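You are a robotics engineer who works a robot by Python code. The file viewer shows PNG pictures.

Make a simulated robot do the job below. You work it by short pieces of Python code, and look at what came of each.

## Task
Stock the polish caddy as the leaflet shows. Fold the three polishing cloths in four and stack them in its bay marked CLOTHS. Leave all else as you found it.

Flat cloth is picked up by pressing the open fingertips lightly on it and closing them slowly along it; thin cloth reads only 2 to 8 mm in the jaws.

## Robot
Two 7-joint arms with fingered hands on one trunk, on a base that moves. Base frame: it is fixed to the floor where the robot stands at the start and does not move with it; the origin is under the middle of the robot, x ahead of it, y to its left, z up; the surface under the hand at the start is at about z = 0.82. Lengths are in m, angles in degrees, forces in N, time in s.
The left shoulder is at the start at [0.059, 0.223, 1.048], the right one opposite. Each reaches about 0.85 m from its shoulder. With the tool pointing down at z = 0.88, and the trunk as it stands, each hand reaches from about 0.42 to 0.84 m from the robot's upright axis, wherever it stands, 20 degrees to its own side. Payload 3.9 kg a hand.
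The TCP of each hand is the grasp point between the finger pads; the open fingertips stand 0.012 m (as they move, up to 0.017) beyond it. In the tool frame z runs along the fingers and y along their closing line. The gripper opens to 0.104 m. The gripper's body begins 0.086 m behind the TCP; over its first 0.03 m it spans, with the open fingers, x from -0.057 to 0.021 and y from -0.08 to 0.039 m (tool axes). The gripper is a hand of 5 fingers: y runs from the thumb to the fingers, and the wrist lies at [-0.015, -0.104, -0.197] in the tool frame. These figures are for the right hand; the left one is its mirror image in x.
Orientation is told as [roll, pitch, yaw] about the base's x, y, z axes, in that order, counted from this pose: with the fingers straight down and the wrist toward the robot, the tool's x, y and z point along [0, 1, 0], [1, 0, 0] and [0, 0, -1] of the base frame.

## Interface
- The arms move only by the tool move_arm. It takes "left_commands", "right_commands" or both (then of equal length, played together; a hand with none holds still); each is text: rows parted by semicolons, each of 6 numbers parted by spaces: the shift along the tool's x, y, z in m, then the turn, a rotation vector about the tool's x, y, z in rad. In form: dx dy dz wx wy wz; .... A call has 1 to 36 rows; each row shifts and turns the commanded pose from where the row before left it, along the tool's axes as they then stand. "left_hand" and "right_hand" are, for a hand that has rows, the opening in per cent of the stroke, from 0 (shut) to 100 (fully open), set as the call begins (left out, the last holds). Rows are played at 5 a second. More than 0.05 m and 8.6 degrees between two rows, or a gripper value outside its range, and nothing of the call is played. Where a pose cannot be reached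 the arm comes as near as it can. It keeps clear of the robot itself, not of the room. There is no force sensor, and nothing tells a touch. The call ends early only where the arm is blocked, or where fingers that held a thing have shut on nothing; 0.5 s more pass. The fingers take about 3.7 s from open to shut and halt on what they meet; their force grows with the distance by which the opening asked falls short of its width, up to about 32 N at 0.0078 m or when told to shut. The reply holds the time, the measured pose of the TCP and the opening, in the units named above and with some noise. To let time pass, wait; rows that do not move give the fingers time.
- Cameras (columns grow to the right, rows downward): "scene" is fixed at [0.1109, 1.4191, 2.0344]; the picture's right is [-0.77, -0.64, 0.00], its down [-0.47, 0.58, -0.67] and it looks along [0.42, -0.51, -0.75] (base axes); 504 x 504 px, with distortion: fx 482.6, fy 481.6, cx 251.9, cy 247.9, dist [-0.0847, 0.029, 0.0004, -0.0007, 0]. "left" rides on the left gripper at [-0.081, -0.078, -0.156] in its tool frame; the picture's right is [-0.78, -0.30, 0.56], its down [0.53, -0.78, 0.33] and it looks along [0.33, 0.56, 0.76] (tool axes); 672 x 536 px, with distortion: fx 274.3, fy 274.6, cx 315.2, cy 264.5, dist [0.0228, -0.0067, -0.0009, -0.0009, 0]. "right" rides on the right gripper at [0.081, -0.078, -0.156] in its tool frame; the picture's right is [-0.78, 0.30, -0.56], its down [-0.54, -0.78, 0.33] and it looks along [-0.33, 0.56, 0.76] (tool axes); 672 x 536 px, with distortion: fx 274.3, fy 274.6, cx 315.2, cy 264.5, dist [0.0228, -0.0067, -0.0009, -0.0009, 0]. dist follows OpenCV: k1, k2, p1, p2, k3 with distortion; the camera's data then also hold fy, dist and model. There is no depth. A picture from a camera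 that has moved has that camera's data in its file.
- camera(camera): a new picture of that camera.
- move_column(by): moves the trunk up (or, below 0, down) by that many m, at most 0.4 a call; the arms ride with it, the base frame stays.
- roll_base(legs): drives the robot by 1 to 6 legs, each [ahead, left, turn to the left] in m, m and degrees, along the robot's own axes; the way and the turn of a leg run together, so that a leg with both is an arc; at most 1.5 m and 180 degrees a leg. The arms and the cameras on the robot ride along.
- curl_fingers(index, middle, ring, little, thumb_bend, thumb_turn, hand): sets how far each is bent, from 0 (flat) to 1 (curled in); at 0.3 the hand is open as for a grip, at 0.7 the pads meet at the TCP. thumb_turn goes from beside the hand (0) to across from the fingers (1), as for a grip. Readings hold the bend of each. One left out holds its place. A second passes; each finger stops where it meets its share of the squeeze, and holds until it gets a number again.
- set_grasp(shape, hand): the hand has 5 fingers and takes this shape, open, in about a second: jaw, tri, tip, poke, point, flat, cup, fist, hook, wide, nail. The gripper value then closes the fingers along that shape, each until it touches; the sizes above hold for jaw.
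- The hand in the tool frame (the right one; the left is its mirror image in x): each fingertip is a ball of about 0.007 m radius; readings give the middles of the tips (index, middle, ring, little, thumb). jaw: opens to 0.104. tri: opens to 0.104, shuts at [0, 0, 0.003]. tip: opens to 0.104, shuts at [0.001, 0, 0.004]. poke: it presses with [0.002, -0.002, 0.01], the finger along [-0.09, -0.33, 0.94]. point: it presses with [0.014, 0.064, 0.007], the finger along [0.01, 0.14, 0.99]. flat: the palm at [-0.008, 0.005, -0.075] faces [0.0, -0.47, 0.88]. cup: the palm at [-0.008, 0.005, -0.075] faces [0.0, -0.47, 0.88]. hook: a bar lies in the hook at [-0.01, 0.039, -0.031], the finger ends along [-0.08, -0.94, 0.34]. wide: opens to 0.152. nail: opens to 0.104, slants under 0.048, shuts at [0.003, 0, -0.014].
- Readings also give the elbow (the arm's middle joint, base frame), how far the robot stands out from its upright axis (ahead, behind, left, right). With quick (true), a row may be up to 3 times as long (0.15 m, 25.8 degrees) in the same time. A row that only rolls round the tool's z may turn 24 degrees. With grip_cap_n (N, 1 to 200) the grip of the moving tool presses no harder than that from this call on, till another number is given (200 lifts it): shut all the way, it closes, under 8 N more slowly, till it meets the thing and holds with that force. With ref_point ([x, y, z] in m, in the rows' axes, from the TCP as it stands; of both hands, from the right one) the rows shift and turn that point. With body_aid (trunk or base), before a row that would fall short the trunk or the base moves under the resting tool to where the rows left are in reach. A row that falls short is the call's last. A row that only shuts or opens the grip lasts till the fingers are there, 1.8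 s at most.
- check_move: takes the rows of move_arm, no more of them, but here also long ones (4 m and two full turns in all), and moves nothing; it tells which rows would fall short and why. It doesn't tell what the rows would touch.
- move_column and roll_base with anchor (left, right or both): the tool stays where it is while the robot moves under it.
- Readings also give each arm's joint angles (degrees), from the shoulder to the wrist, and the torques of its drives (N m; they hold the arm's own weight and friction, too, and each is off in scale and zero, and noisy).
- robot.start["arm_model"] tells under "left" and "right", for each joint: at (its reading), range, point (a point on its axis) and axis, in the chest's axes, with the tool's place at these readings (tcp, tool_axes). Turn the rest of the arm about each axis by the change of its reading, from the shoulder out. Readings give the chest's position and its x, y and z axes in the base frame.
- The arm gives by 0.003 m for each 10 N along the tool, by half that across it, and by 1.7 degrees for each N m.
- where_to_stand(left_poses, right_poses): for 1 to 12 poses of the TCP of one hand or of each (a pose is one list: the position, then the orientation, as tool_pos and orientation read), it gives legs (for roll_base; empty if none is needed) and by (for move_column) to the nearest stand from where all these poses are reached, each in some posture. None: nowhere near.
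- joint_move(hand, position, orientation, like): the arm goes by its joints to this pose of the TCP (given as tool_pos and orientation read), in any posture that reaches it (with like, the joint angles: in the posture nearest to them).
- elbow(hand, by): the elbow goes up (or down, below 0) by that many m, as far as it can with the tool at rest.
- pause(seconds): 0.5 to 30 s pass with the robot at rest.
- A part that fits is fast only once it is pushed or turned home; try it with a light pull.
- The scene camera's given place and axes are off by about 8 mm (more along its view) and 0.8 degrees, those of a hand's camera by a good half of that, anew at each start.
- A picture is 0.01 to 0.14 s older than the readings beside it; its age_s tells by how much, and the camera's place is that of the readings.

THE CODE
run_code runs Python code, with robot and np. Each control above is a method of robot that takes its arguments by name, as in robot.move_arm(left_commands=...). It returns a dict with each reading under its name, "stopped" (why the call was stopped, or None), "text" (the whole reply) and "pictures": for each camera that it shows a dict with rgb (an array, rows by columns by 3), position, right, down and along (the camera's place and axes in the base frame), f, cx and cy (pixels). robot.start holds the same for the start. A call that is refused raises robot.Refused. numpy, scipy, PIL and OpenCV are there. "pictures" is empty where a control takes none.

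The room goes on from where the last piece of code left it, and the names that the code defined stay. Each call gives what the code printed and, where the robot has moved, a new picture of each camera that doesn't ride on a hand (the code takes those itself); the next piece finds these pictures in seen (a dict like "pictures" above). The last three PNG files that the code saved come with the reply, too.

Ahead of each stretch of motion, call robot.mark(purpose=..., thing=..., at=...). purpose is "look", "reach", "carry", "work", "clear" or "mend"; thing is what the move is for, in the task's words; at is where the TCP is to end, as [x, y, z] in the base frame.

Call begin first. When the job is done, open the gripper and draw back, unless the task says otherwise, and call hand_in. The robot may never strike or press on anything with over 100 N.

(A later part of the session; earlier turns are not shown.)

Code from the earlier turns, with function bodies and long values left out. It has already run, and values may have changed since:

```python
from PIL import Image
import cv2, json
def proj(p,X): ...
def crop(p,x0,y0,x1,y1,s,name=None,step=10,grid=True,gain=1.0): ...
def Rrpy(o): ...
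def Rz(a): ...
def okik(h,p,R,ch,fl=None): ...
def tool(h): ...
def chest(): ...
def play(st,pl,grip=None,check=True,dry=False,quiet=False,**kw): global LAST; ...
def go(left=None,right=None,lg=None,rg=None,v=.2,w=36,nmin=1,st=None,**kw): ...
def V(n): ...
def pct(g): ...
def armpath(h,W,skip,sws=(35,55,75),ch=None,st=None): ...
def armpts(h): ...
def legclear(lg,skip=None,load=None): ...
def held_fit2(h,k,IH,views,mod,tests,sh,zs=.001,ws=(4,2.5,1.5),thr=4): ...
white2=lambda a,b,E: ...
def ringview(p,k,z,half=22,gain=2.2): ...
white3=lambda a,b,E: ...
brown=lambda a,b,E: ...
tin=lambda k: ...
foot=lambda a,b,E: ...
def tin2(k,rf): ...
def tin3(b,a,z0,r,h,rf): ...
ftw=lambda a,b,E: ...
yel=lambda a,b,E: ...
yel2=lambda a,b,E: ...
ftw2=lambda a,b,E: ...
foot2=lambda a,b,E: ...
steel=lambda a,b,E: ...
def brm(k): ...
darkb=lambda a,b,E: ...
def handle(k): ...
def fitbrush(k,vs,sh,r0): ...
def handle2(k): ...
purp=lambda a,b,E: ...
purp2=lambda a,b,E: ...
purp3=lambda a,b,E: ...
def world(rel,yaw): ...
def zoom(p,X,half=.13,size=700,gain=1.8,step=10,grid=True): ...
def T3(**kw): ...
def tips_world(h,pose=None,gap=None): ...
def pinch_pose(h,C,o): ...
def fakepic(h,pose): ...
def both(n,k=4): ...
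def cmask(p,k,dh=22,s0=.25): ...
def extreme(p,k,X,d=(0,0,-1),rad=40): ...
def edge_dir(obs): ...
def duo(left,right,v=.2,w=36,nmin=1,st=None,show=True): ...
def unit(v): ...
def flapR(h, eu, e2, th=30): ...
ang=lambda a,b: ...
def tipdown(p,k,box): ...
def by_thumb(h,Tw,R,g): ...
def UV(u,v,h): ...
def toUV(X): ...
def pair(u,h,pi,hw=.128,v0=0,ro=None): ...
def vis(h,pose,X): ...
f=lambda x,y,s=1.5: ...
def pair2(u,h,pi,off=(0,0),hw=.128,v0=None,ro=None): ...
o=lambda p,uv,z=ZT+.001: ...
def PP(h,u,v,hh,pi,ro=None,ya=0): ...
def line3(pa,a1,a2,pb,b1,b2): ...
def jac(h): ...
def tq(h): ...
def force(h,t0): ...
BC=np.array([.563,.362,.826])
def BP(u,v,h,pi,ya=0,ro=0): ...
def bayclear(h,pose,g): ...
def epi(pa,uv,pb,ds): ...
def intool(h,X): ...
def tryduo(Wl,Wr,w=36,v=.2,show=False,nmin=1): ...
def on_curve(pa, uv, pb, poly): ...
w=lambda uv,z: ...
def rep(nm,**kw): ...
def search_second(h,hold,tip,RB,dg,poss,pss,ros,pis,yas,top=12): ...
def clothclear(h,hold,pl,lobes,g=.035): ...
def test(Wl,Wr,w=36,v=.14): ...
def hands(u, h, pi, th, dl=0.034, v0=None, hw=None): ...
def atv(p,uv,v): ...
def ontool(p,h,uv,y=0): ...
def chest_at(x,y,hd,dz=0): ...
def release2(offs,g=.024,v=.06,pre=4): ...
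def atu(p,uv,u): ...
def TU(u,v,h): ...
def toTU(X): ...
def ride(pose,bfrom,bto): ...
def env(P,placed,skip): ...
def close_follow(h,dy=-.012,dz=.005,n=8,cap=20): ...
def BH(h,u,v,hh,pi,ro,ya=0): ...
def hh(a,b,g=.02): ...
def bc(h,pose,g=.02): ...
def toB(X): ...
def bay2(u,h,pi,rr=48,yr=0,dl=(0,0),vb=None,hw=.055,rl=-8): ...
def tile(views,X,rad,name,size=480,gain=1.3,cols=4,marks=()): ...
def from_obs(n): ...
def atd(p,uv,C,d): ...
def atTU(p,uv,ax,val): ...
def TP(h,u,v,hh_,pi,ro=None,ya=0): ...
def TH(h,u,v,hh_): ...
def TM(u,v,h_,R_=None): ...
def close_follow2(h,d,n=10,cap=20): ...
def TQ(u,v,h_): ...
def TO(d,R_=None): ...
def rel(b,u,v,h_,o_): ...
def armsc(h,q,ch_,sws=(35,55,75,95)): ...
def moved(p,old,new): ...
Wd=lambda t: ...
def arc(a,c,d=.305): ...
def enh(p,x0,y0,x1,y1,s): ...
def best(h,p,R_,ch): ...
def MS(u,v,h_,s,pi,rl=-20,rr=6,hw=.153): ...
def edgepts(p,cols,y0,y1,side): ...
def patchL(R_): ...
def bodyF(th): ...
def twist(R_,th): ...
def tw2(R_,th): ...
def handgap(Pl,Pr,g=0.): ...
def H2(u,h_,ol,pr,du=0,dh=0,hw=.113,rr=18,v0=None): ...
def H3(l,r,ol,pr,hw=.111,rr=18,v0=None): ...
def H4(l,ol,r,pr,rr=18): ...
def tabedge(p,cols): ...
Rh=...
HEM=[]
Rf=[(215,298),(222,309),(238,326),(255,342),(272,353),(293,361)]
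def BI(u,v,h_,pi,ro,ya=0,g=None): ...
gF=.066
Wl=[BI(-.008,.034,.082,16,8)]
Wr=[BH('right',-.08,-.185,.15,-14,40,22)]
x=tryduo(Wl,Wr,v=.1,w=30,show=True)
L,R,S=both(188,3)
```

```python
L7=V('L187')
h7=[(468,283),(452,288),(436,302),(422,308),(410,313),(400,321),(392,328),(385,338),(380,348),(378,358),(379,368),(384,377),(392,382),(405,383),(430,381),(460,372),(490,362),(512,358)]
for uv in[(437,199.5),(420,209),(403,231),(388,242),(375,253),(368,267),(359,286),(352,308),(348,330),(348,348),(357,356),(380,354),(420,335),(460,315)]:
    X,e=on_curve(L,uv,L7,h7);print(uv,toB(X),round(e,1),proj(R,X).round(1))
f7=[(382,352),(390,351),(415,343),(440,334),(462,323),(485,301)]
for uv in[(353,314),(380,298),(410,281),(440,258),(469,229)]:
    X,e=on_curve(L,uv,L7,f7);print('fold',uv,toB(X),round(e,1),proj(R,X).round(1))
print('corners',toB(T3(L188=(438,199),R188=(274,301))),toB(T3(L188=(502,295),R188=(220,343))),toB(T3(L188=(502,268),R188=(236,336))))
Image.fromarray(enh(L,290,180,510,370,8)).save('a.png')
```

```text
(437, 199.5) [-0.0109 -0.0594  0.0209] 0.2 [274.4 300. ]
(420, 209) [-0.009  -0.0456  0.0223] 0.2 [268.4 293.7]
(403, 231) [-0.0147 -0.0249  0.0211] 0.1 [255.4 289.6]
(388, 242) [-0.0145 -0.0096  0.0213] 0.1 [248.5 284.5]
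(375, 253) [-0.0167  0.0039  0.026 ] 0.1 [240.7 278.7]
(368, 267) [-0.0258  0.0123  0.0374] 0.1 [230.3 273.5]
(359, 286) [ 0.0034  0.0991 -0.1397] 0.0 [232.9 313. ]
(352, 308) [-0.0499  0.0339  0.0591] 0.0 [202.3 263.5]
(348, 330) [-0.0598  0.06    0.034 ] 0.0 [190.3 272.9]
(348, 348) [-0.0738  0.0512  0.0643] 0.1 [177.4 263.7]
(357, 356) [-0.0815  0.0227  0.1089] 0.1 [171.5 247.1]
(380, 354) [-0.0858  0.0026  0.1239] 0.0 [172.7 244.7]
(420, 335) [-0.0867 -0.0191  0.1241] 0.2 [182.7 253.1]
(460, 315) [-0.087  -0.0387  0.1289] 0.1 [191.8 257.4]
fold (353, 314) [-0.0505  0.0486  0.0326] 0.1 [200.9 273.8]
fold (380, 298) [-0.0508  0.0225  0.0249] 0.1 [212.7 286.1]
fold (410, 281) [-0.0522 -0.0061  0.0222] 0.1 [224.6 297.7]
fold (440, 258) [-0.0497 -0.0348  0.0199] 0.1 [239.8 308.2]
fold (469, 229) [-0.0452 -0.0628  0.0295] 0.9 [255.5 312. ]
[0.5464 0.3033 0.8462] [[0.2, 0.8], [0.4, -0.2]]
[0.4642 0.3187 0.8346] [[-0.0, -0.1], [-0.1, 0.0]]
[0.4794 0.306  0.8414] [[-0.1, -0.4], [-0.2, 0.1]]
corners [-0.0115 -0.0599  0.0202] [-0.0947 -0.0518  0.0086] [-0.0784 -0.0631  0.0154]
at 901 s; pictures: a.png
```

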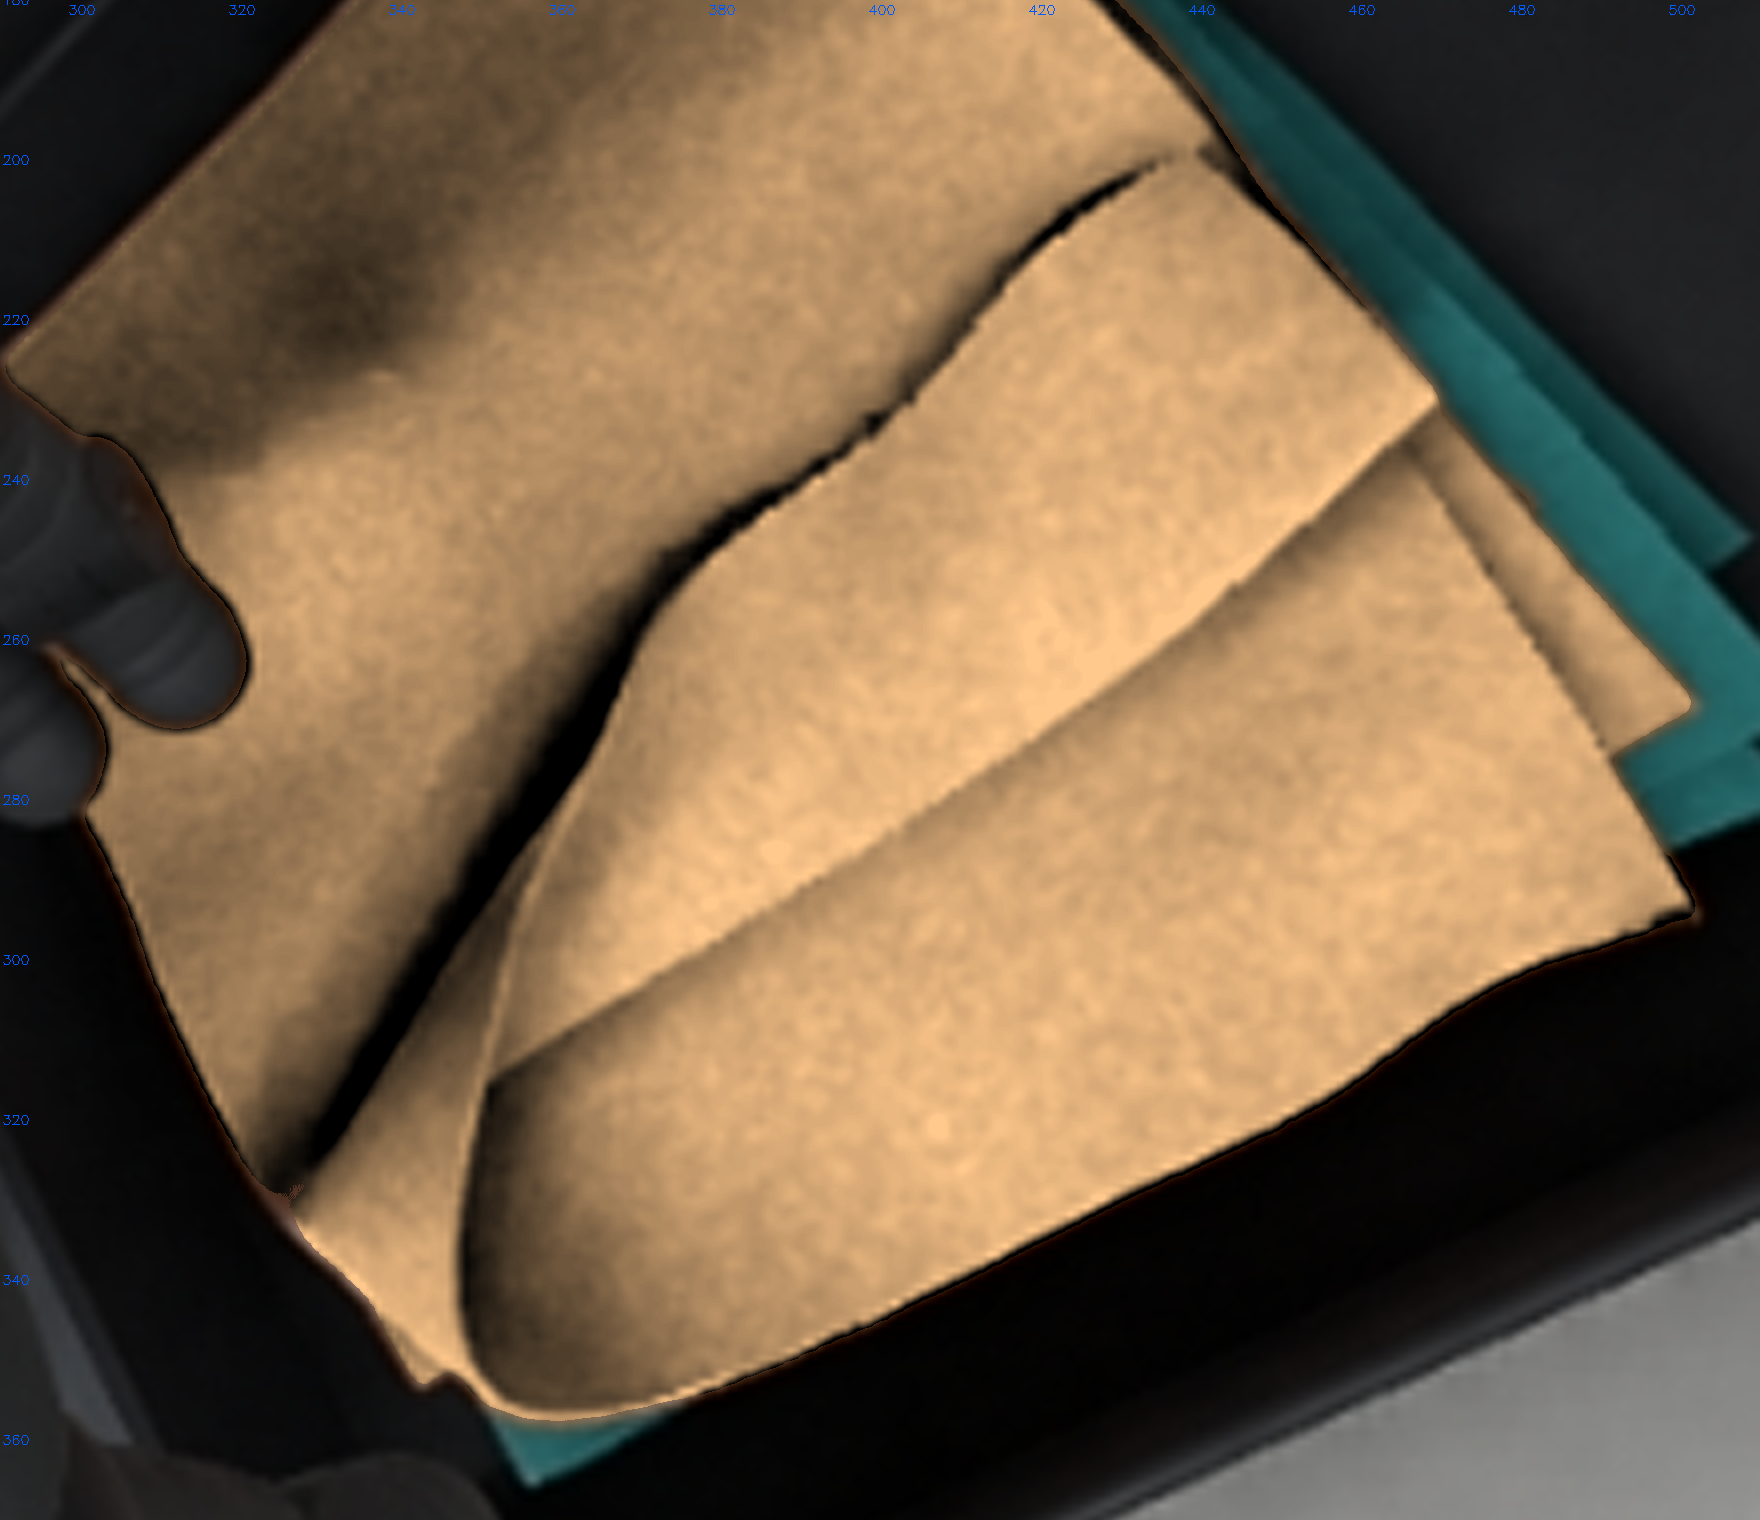

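```python
gF=.063
Wl=[BI(-.007,.024,.052,16,8),BI(-.015,.021,.037,16,8),BI(-.04,.018,.035,16,8),BI(-.066,.010,.036,16,8)]
pl=go(left=Wl,v=.045,dry=True);print([toB(tips_world('left',q,gF)[0]).round(3).tolist() for q in pl['left']]);print(min(bc('left',q,gF)[1] for q in pl['left']))
robot.mark(purpose='mend',thing='orange polishing cloth: turn its flopped hem forward',at=Wl[-1][0].round(3).tolist())
go(left=Wl,v=.045)
L,R,S=both(189,3)
tile(['L189','R189'],BC+[-.03,0,.03],.11,'a.png',size=940,cols=2,gain=1.6)
print(toB(tips_world('left')))
```

```text
in reach, rows 14
[[-0.009, 0.032, 0.08], [-0.008, 0.029, 0.074], [-0.008, 0.026, 0.066], [-0.007, 0.024, 0.058], [-0.007, 0.022, 0.05], [-0.01, 0.021, 0.042], [-0.016, 0.02, 0.036], [-0.024, 0.019, 0.035], [-0.032, 0.018, 0.035], [-0.041, 0.017, 0.034], [-0.049, 0.015, 0.035], [-0.057, 0.012, 0.035], [-0.063, 0.01, 0.035], [-0.066, 0.009, 0.036]]
13
t 903.8 stopped: None base [-0.0368, 0.47, -5.2] chest [-0.0547, 0.4697, 1.1779]
  left [0.4637 0.3879 0.8764] [ 8.  16.  -4.8] gap 0.0634 q [78.2, 4.8, -84.9, 76.2, 53.3, -89.4, 67.5] el [0.322, 0.669, 1.1]
  NOTE ["left joints allow a turn about the tool's z of: [110.0, -60.0]"]
[[-0.0642  0.0085  0.0348]
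 [-0.0629  0.0261  0.0374]
 [-0.1414  0.0175  0.0588]]
at 904 s; pictures: scene, a.png
```

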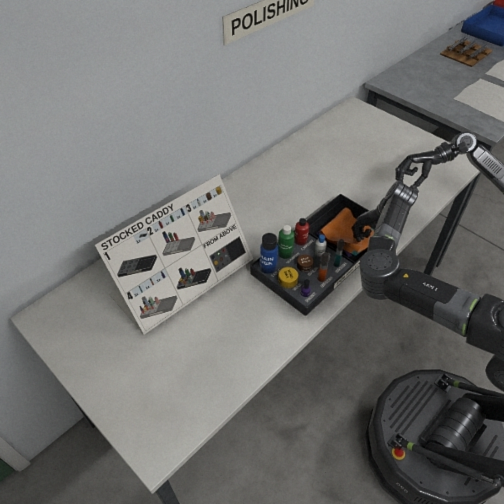

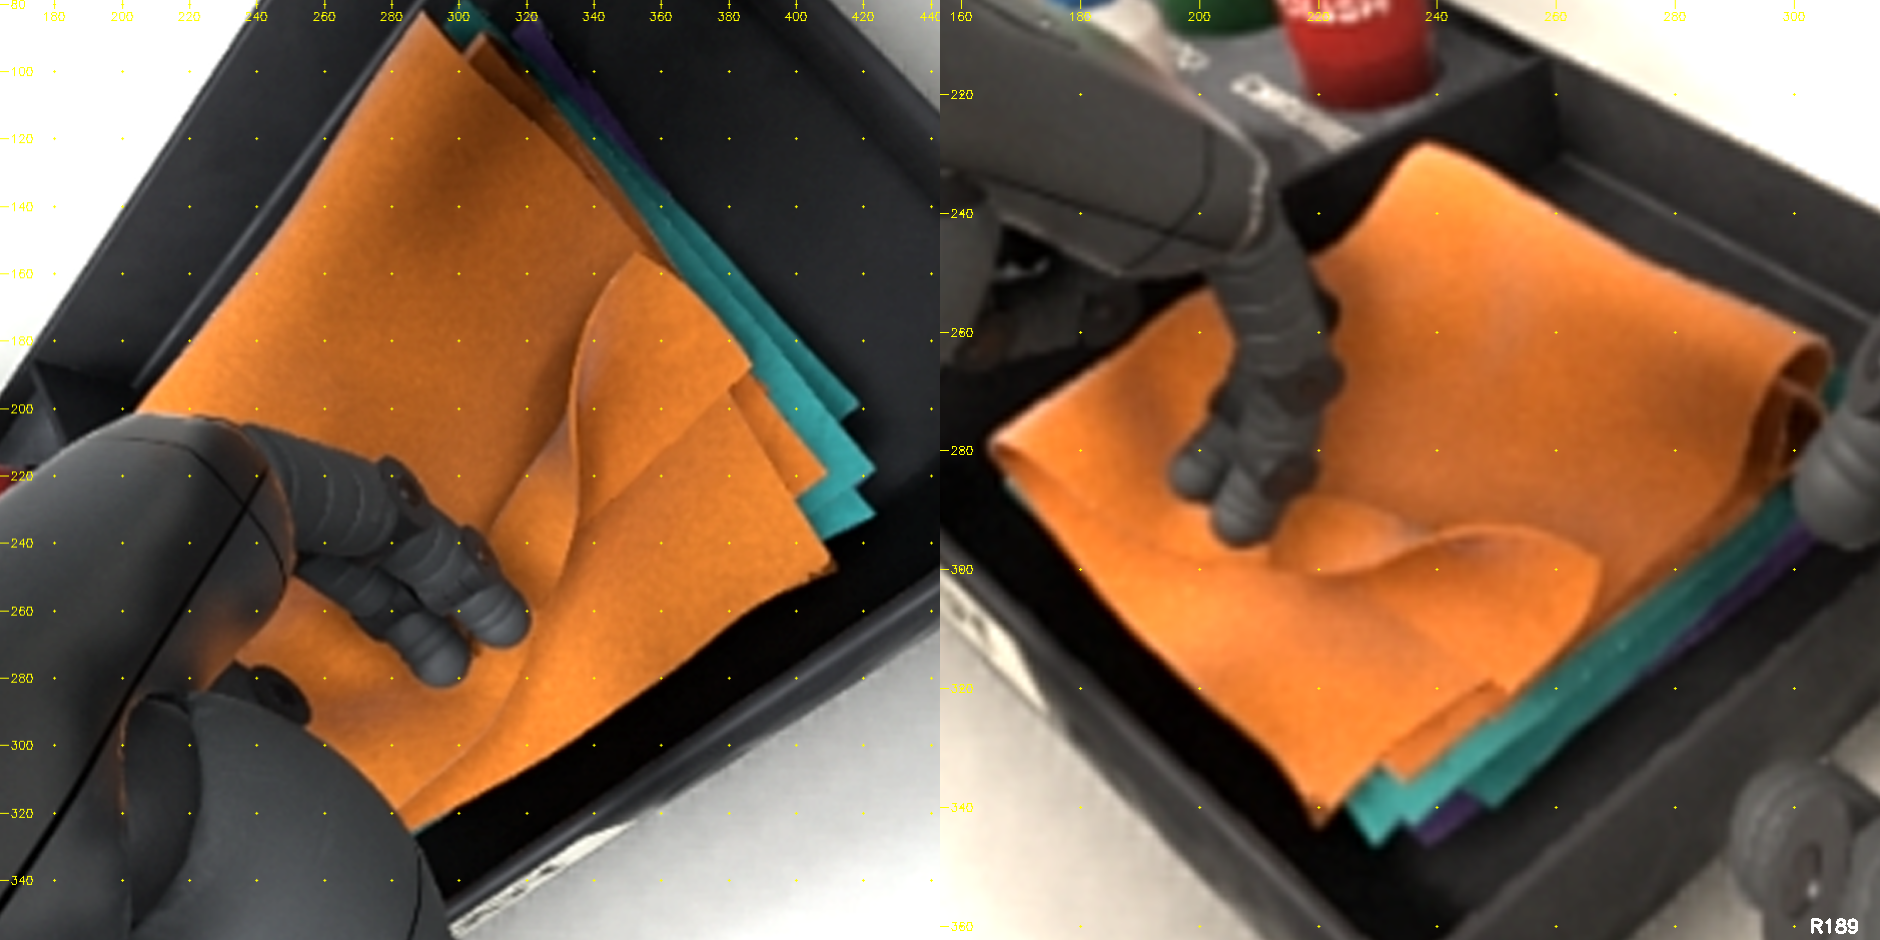

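```python
Wl=[BI(-.054,-.008,.034,16,8),BI(-.051,-.03,.033,16,7),BI(-.056,-.048,.032,16,6),BI(-.07,-.056,.032,16,5),BI(-.082,-.056,.036,16,5)]
pl=go(left=Wl,v=.04,dry=True);print([toB(tips_world('left',q,gF)[0]).round(3).tolist() for q in pl['left']]);print(min(bc('left',q,gF)[1] for q in pl['left']),min(hh(q,tool('right'),gF) for q in pl['left']))
robot.mark(purpose='mend',thing='orange polishing cloth: turn its flopped hem forward',at=Wl[-1][0].round(3).tolist())
go(left=Wl,v=.04)
L,R,S=both(190,3)
tile(['L190','R190'],BC+[-.03,0,.03],.11,'a.png',size=940,cols=2,gain=1.6)
print(toB(tips_world('left')))
```

```text
in reach, rows 14
[[-0.063, 0.006, 0.035], [-0.06, 0.002, 0.035], [-0.056, -0.004, 0.034], [-0.054, -0.012, 0.034], [-0.052, -0.019, 0.034], [-0.052, -0.026, 0.034], [-0.051, -0.034, 0.033], [-0.052, -0.041, 0.033], [-0.055, -0.048, 0.032], [-0.06, -0.053, 0.032], [-0.066, -0.056, 0.032], [-0.074, -0.058, 0.033], [-0.079, -0.058, 0.035], [-0.082, -0.057, 0.036]]
13 58
t 907.3 stopped: None base [-0.0368, 0.47, -5.2] chest [-0.0547, 0.4693, 1.1778]
  left [0.4416 0.324  0.8769] [ 5.1 15.7 -5.1] gap 0.0634 q [77.9, -3.9, -85.0, 70.4, 52.8, -88.6, 71.5] el [0.314, 0.62, 1.099]
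  NOTE ["left joints allow a turn about the tool's z of: [100.0, -40.0]"]
[[-0.0805 -0.0574  0.0358]
 [-0.0794 -0.0397  0.0376]
 [-0.1579 -0.048   0.0591]]
at 907 s; pictures: scene, a.png
```

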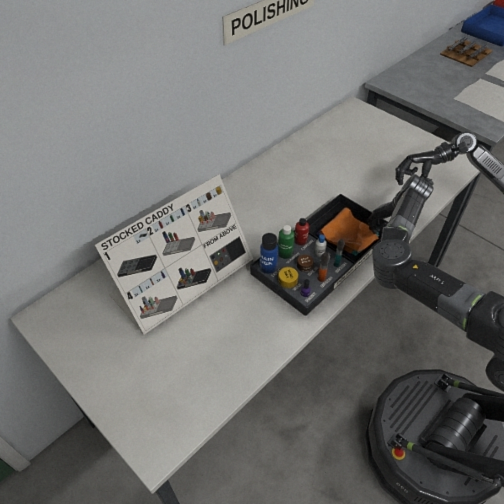

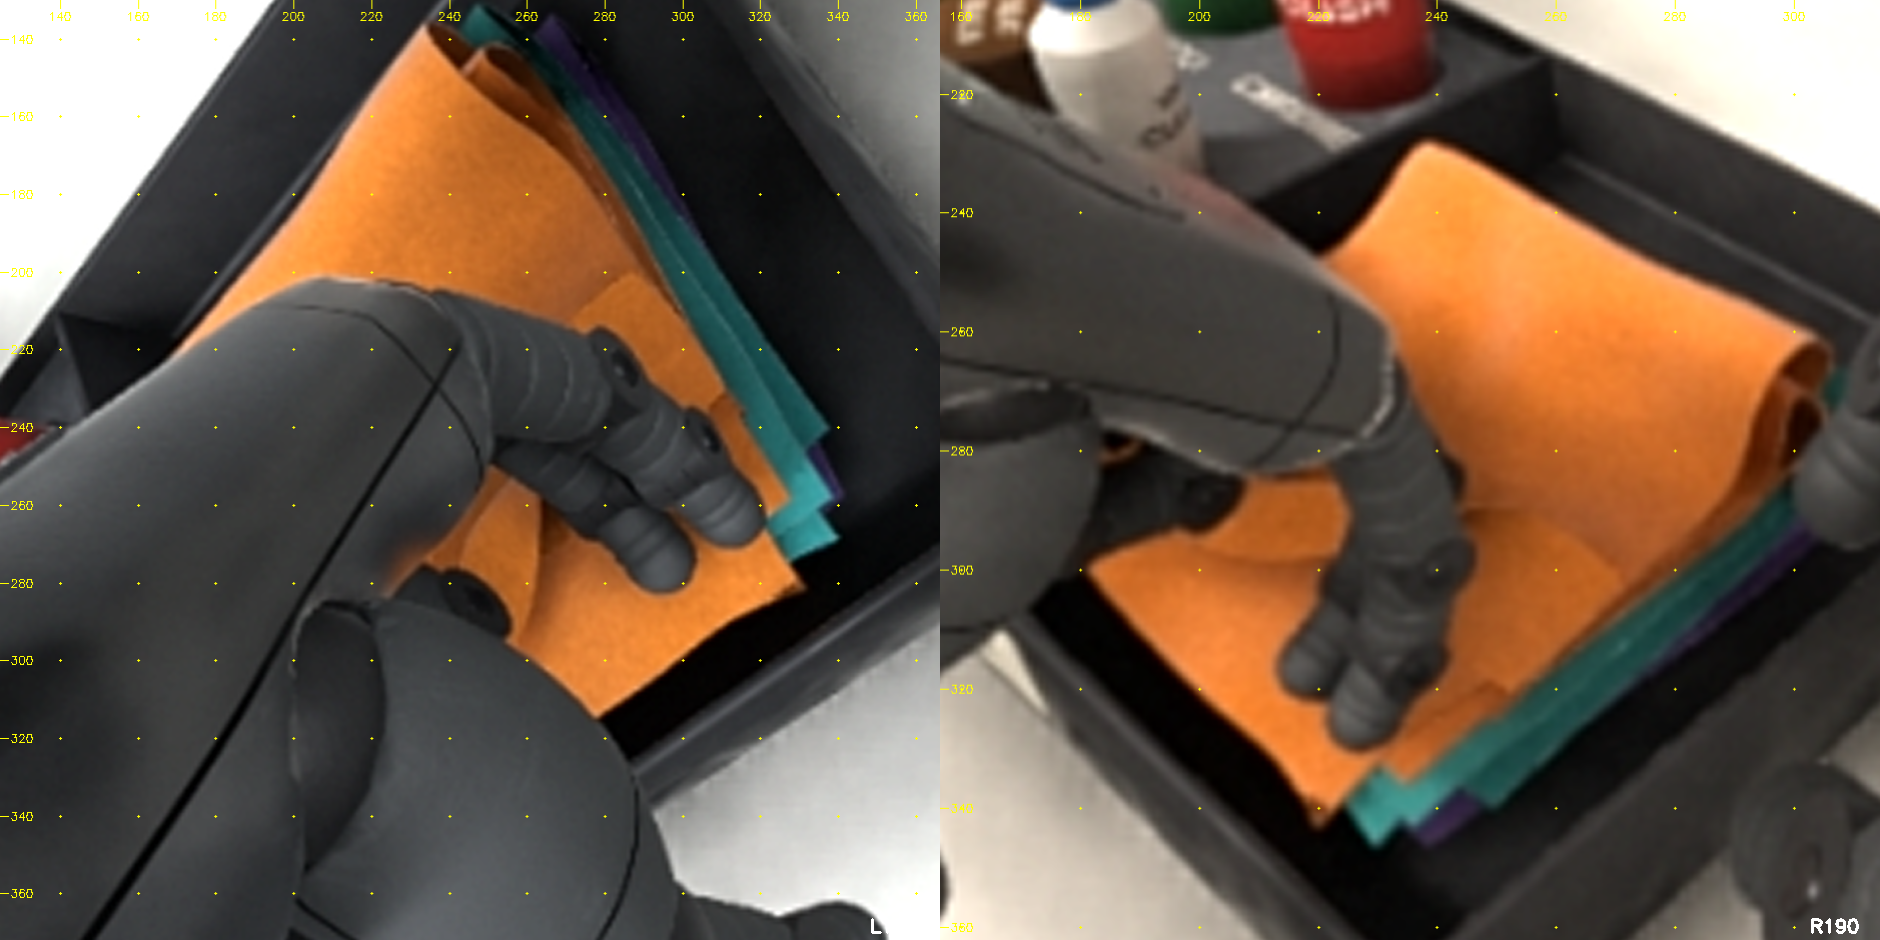

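```python
Wl=[BI(-.08,-.052,.065,16,5),BI(-.05,-.035,.085,16,6),BI(-.006,-.02,.08,16,7)]
robot.mark(purpose='mend',thing='orange polishing cloth: turn its flopped hem forward',at=Wl[-1][0].round(3).tolist())
go(left=Wl,v=.09)
L,R,S=both(191,3)
tile(['L191','R191'],BC+[-.03,0,.03],.11,'a.png',size=940,cols=2,gain=1.5)
print(toB(tips_world('left')))
```

```text
t 909.5 stopped: None base [-0.0368, 0.47, -5.2] chest [-0.0546, 0.4693, 1.1785]
  left [0.5208 0.3527 0.9208] [ 7.2 16.2 -5.3] gap 0.0634 q [84.9, -5.5, -83.9, 53.2, 59.2, -84.9, 55.6] el [0.319, 0.61, 1.139]
  NOTE ["left joints allow a turn about the tool's z of: [70.0, -30.0]"]
[[-0.0044 -0.0219  0.0792]
 [-0.003  -0.0043  0.0816]
 [-0.0815 -0.0123  0.1034]]
at 909 s; pictures: scene, a.png
```

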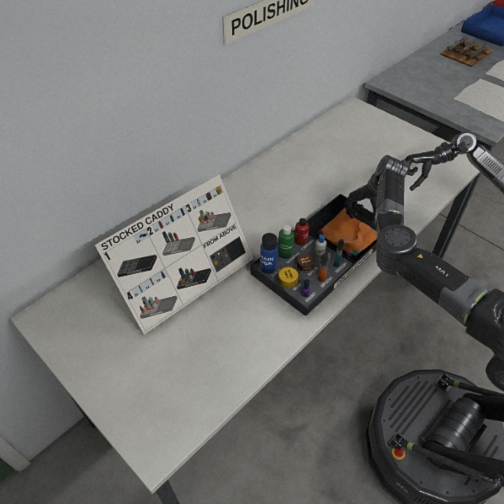

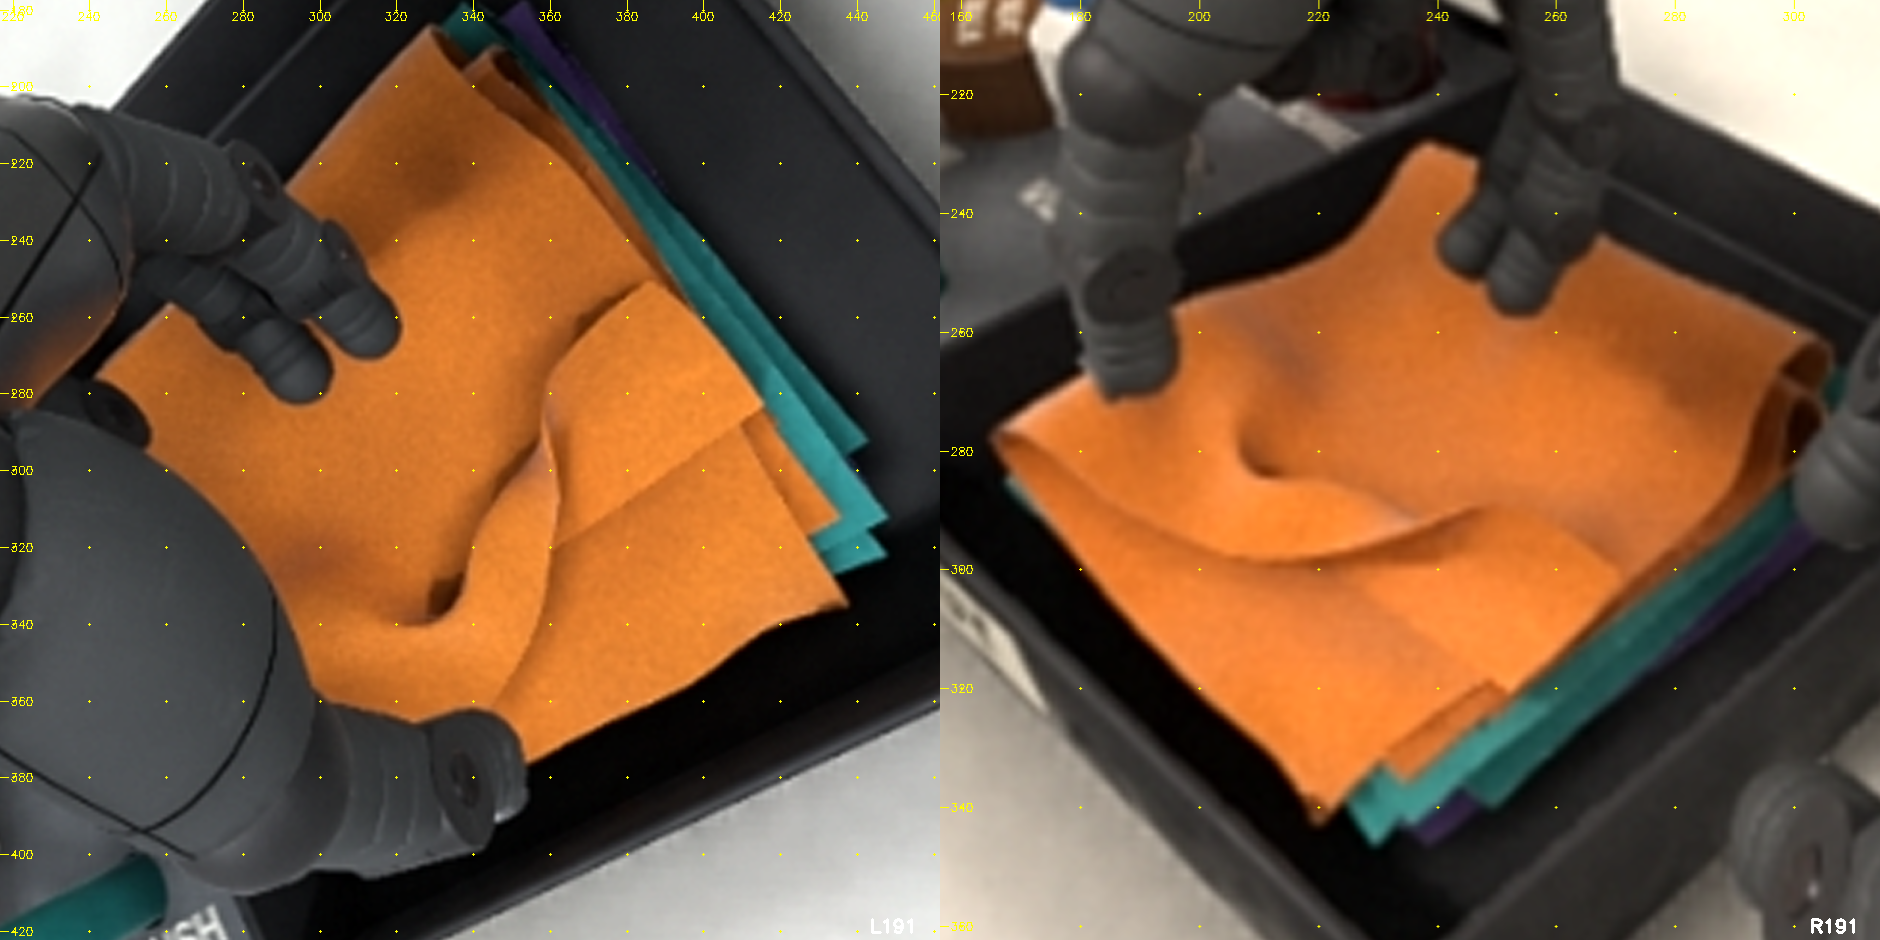

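```python
Rh=[(272,302),(266,297),(259,292),(252,289.5),(246,290),(238,293),(228,296),(218,298),(207,298),(195,294),(184,288),(175,282),(167,277)]
for uv in[(385,251.5),(375,258),(366,267),(360,277),(359,288),(361,300),(362,312),(360,328),(356,342),(348,358)]:
    X,e=on_curve(L,uv,R,Rh);print(uv,toB(X),round(e,1),proj(S,X).round(1))
print('fold end',toB(T3(L191=(416,283),R191=(253,320))),'dimple',toB(T3(L191=(329,335),R191=(209,281))))
Image.fromarray(np.hstack([enh(L,290,235,445,385,6),cv2.resize(enh(R,160,240,290,350,7),(1064,900))])).save('a.png')
crop(S,315,195,390,265,18,'c.png',gain=1.7,step=5)
```

```text
(385, 251.5) [-0.0182 -0.06    0.0253] 0.0 [361.4 221.9]
(375, 258) [-0.0177 -0.05    0.0258] 0.1 [359.5 223.2]
(366, 267) [-0.0205 -0.0405  0.0305] 0.1 [358.8 224.1]
(360, 277) [-0.025  -0.032   0.0329] 0.0 [358.5 225.6]
(359, 288) [-0.0321 -0.0258  0.0325] 0.0 [359.2 227.7]
(361, 300) [-0.0412 -0.021   0.0311] 0.0 [360.5 230.1]
(362, 312) [-0.0498 -0.0154  0.0295] 0.1 [361.5 232.7]
(360, 328) [-0.0598 -0.0043  0.0258] 0.1 [361.9 236.8]
(356, 342) [-0.068   0.0063  0.025 ] 0.0 [362.  239.9]
(348, 358) [-0.0761  0.0184  0.0298] 0.1 [362.1 242.2]
[0.5046 0.3015 0.8483] [[-0.0, -0.4], [-0.2, 0.1]]
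[0.5126 0.3882 0.8615] [[-0.2, 1.5], [1.0, -0.0]]
fold end [-0.0529 -0.0653  0.0223] dimple [-0.0525  0.0217  0.0355]
at 909 s; pictures: a.png, c.png
```

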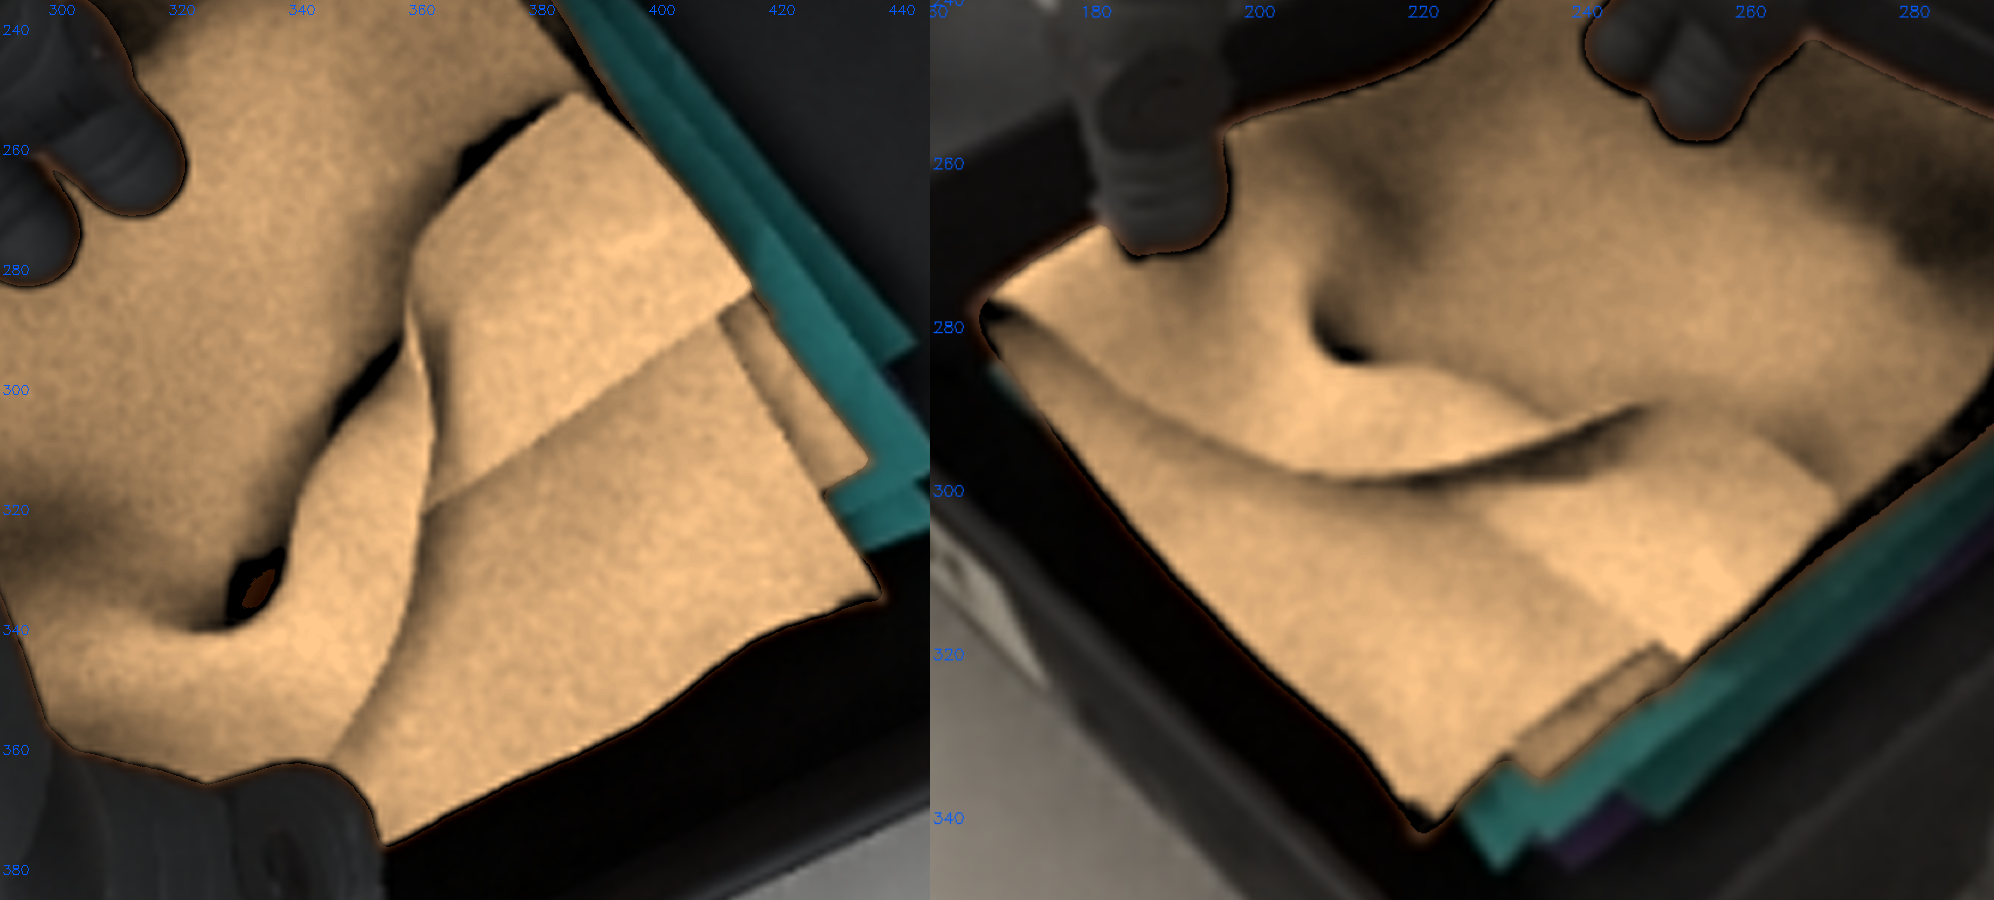

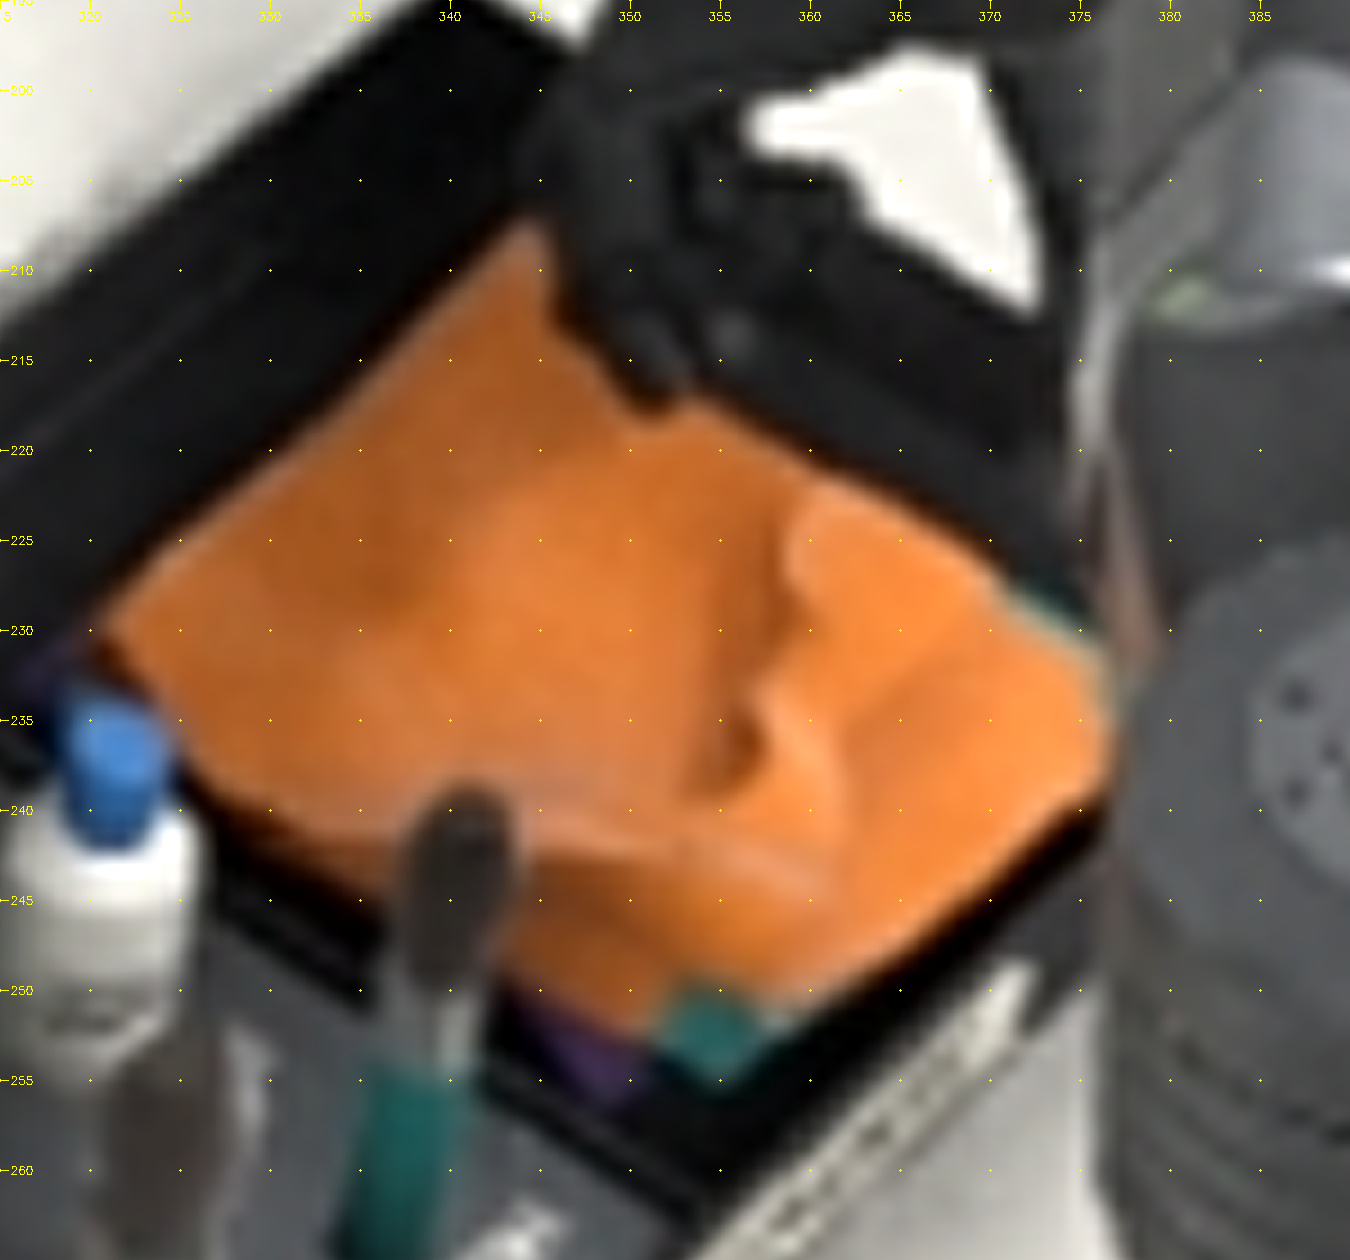

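```python
Wl=[BI(-.004,-.036,.05,17,5),BI(-.007,-.041,.034,18,4),BI(-.017,-.042,.029,18,4),BI(-.045,-.042,.030,18,4),BI(-.072,-.042,.030,18,4),BI(-.094,-.042,.029,18,4)]
pl=go(left=Wl,v=.04,dry=True);print([toB(tips_world('left',q,gF)[0]).round(3).tolist() for q in pl['left']]);print([bc('left',q,gF)[1] for q in pl['left']],min(hh(q,tool('right'),gF) for q in pl['left']))
robot.mark(purpose='mend',thing='orange polishing cloth: turn its flopped hem forward',at=Wl[-1][0].round(3).tolist())
go(left=Wl,v=.04)
L,R,S=both(192,3)
tile(['L192','R192'],BC+[-.03,0,.03],.11,'a.png',size=940,cols=2,gain=1.5)
print(toB(tips_world('left')))
```

```text
in reach, rows 19
[[-0.005, -0.024, 0.077], [-0.005, -0.027, 0.072], [-0.004, -0.031, 0.065], [-0.004, -0.034, 0.057], [-0.004, -0.037, 0.05], [-0.005, -0.04, 0.042], [-0.007, -0.042, 0.035], [-0.013, -0.043, 0.03], [-0.021, -0.044, 0.029], [-0.029, -0.044, 0.03], [-0.037, -0.044, 0.03], [-0.045, -0.043, 0.03], [-0.053, -0.043, 0.03], [-0.06, -0.043, 0.03], [-0.068, -0.043, 0.03], [-0.076, -0.043, 0.03], [-0.084, -0.043, 0.03], [-0.091, -0.043, 0.03], [-0.094, -0.043, 0.029]]
[62, 58, 52, 46, 41, 35, 29, 21, 15, 11, 10, 10, 13, 18, 24, 25, 17, 10, 7] 36
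t 913.8 stopped: None base [-0.0368, 0.47, -5.2] chest [-0.0547, 0.4695, 1.1773]
  left [0.4313 0.3391 0.8718] [ 4.  17.9 -5. ] gap 0.0647 q [79.0, -0.4, -87.3, 74.7, 57.1, -87.3, 73.8] el [0.32, 0.639, 1.103]
  NOTE ["left joints allow a turn about the tool's z of: [110.0, -50.0]"]
[[-0.0926 -0.0433  0.0296]
 [-0.0916 -0.0256  0.031 ]
 [-0.1692 -0.034   0.0556]]
at 914 s; pictures: scene, a.png
```

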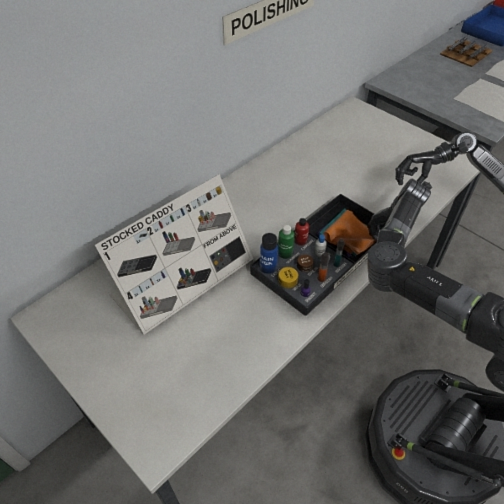

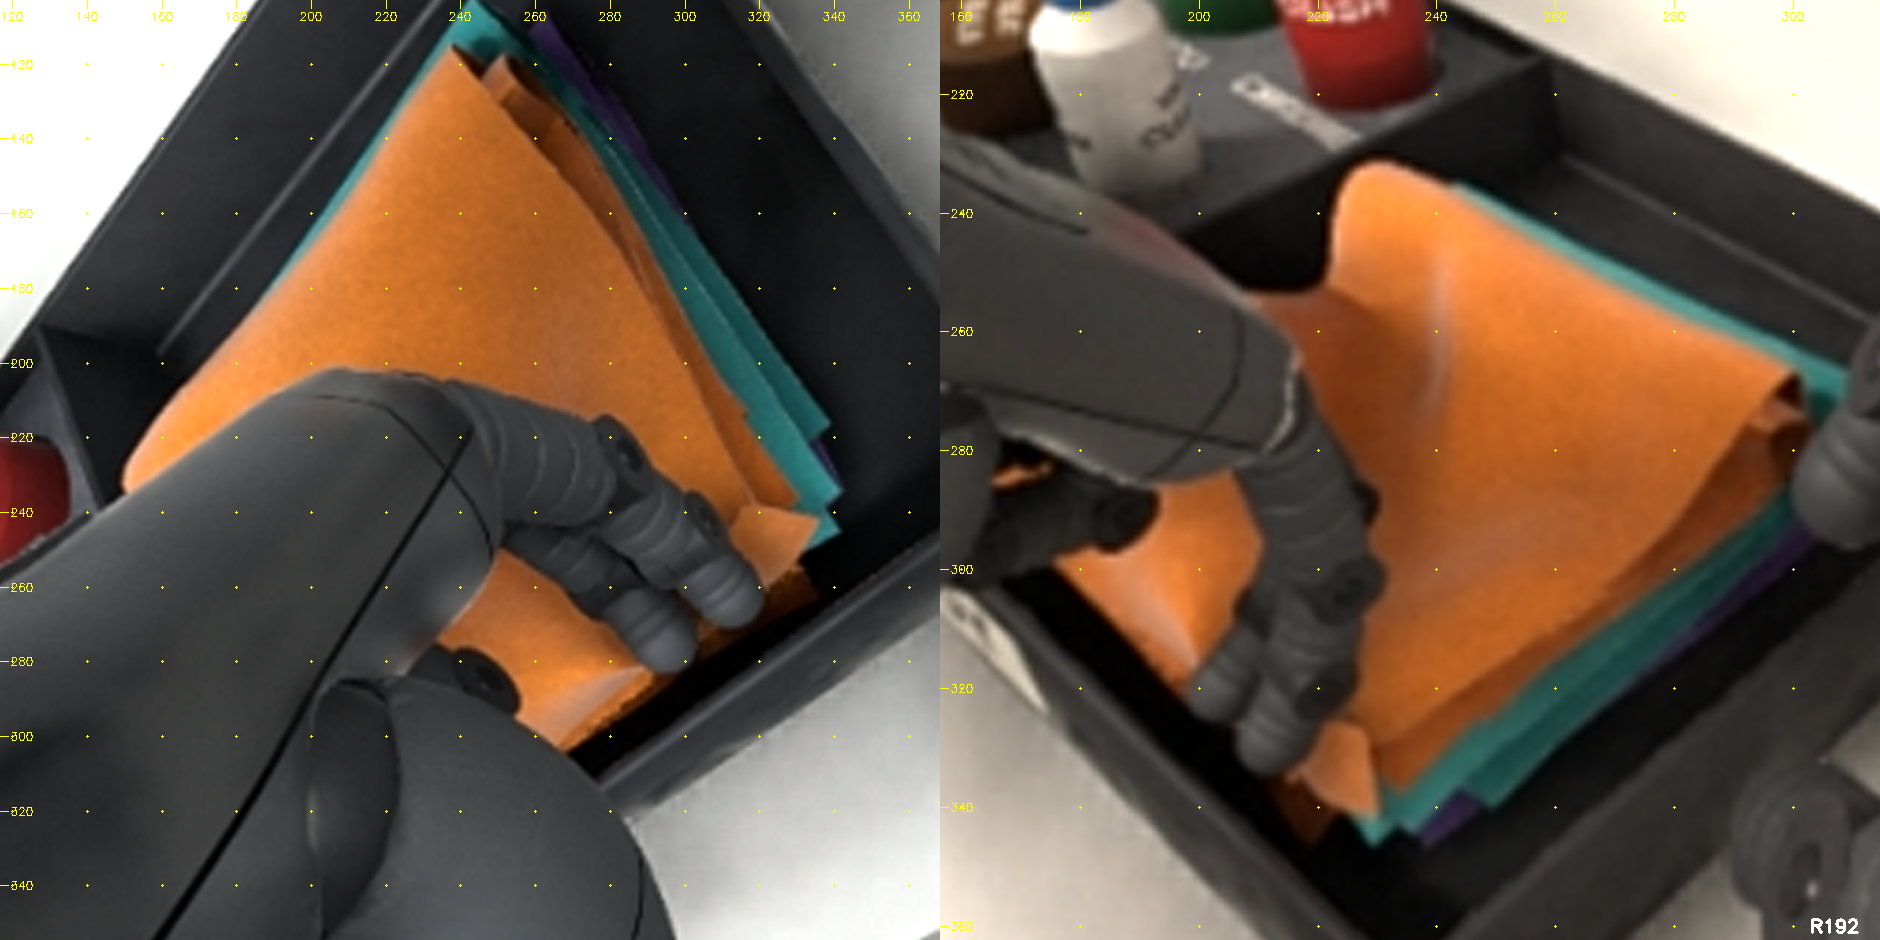

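```python
Wl=[BI(-.093,-.042,.05,18,4),BI(-.085,-.025,.10,12,2),BI(-.07,.01,.16,0,-4)]
pl=go(left=Wl,v=.09,dry=True);print([bc('left',q,gF)[1] for q in pl['left']],min(hh(q,tool('right'),gF) for q in pl['left']))
robot.mark(purpose='clear',thing='orange polishing cloth, folded in four in the bay',at=Wl[-1][0].round(3).tolist())
go(left=Wl,v=.09)
L,R,S=both(193,3)
tile(['L193','R193'],BC+[-.015,0,.03],.125,'a.png',size=940,cols=2,gain=1.5)
crop(S,305,190,395,270,14,'c.png',gain=1.6,step=10)
```

```text
in reach, rows 10
[7, 12, 26, 41, 56, 72, 88, 90, 86, 84] 82
t 916.2 stopped: None base [-0.0368, 0.47, -5.2] chest [-0.0548, 0.4702, 1.1776]
  left [0.4564 0.3895 0.9896] [-4.   0.  -4.9] gap 0.0647 q [86.8, 15.2, -81.9, 99.7, 49.5, -89.2, 83.4] el [0.329, 0.728, 1.149]
  NOTE ["left joints allow a turn about the tool's z of: [160.0, -120.0]"]
at 916 s; pictures: scene, a.png, c.png
```

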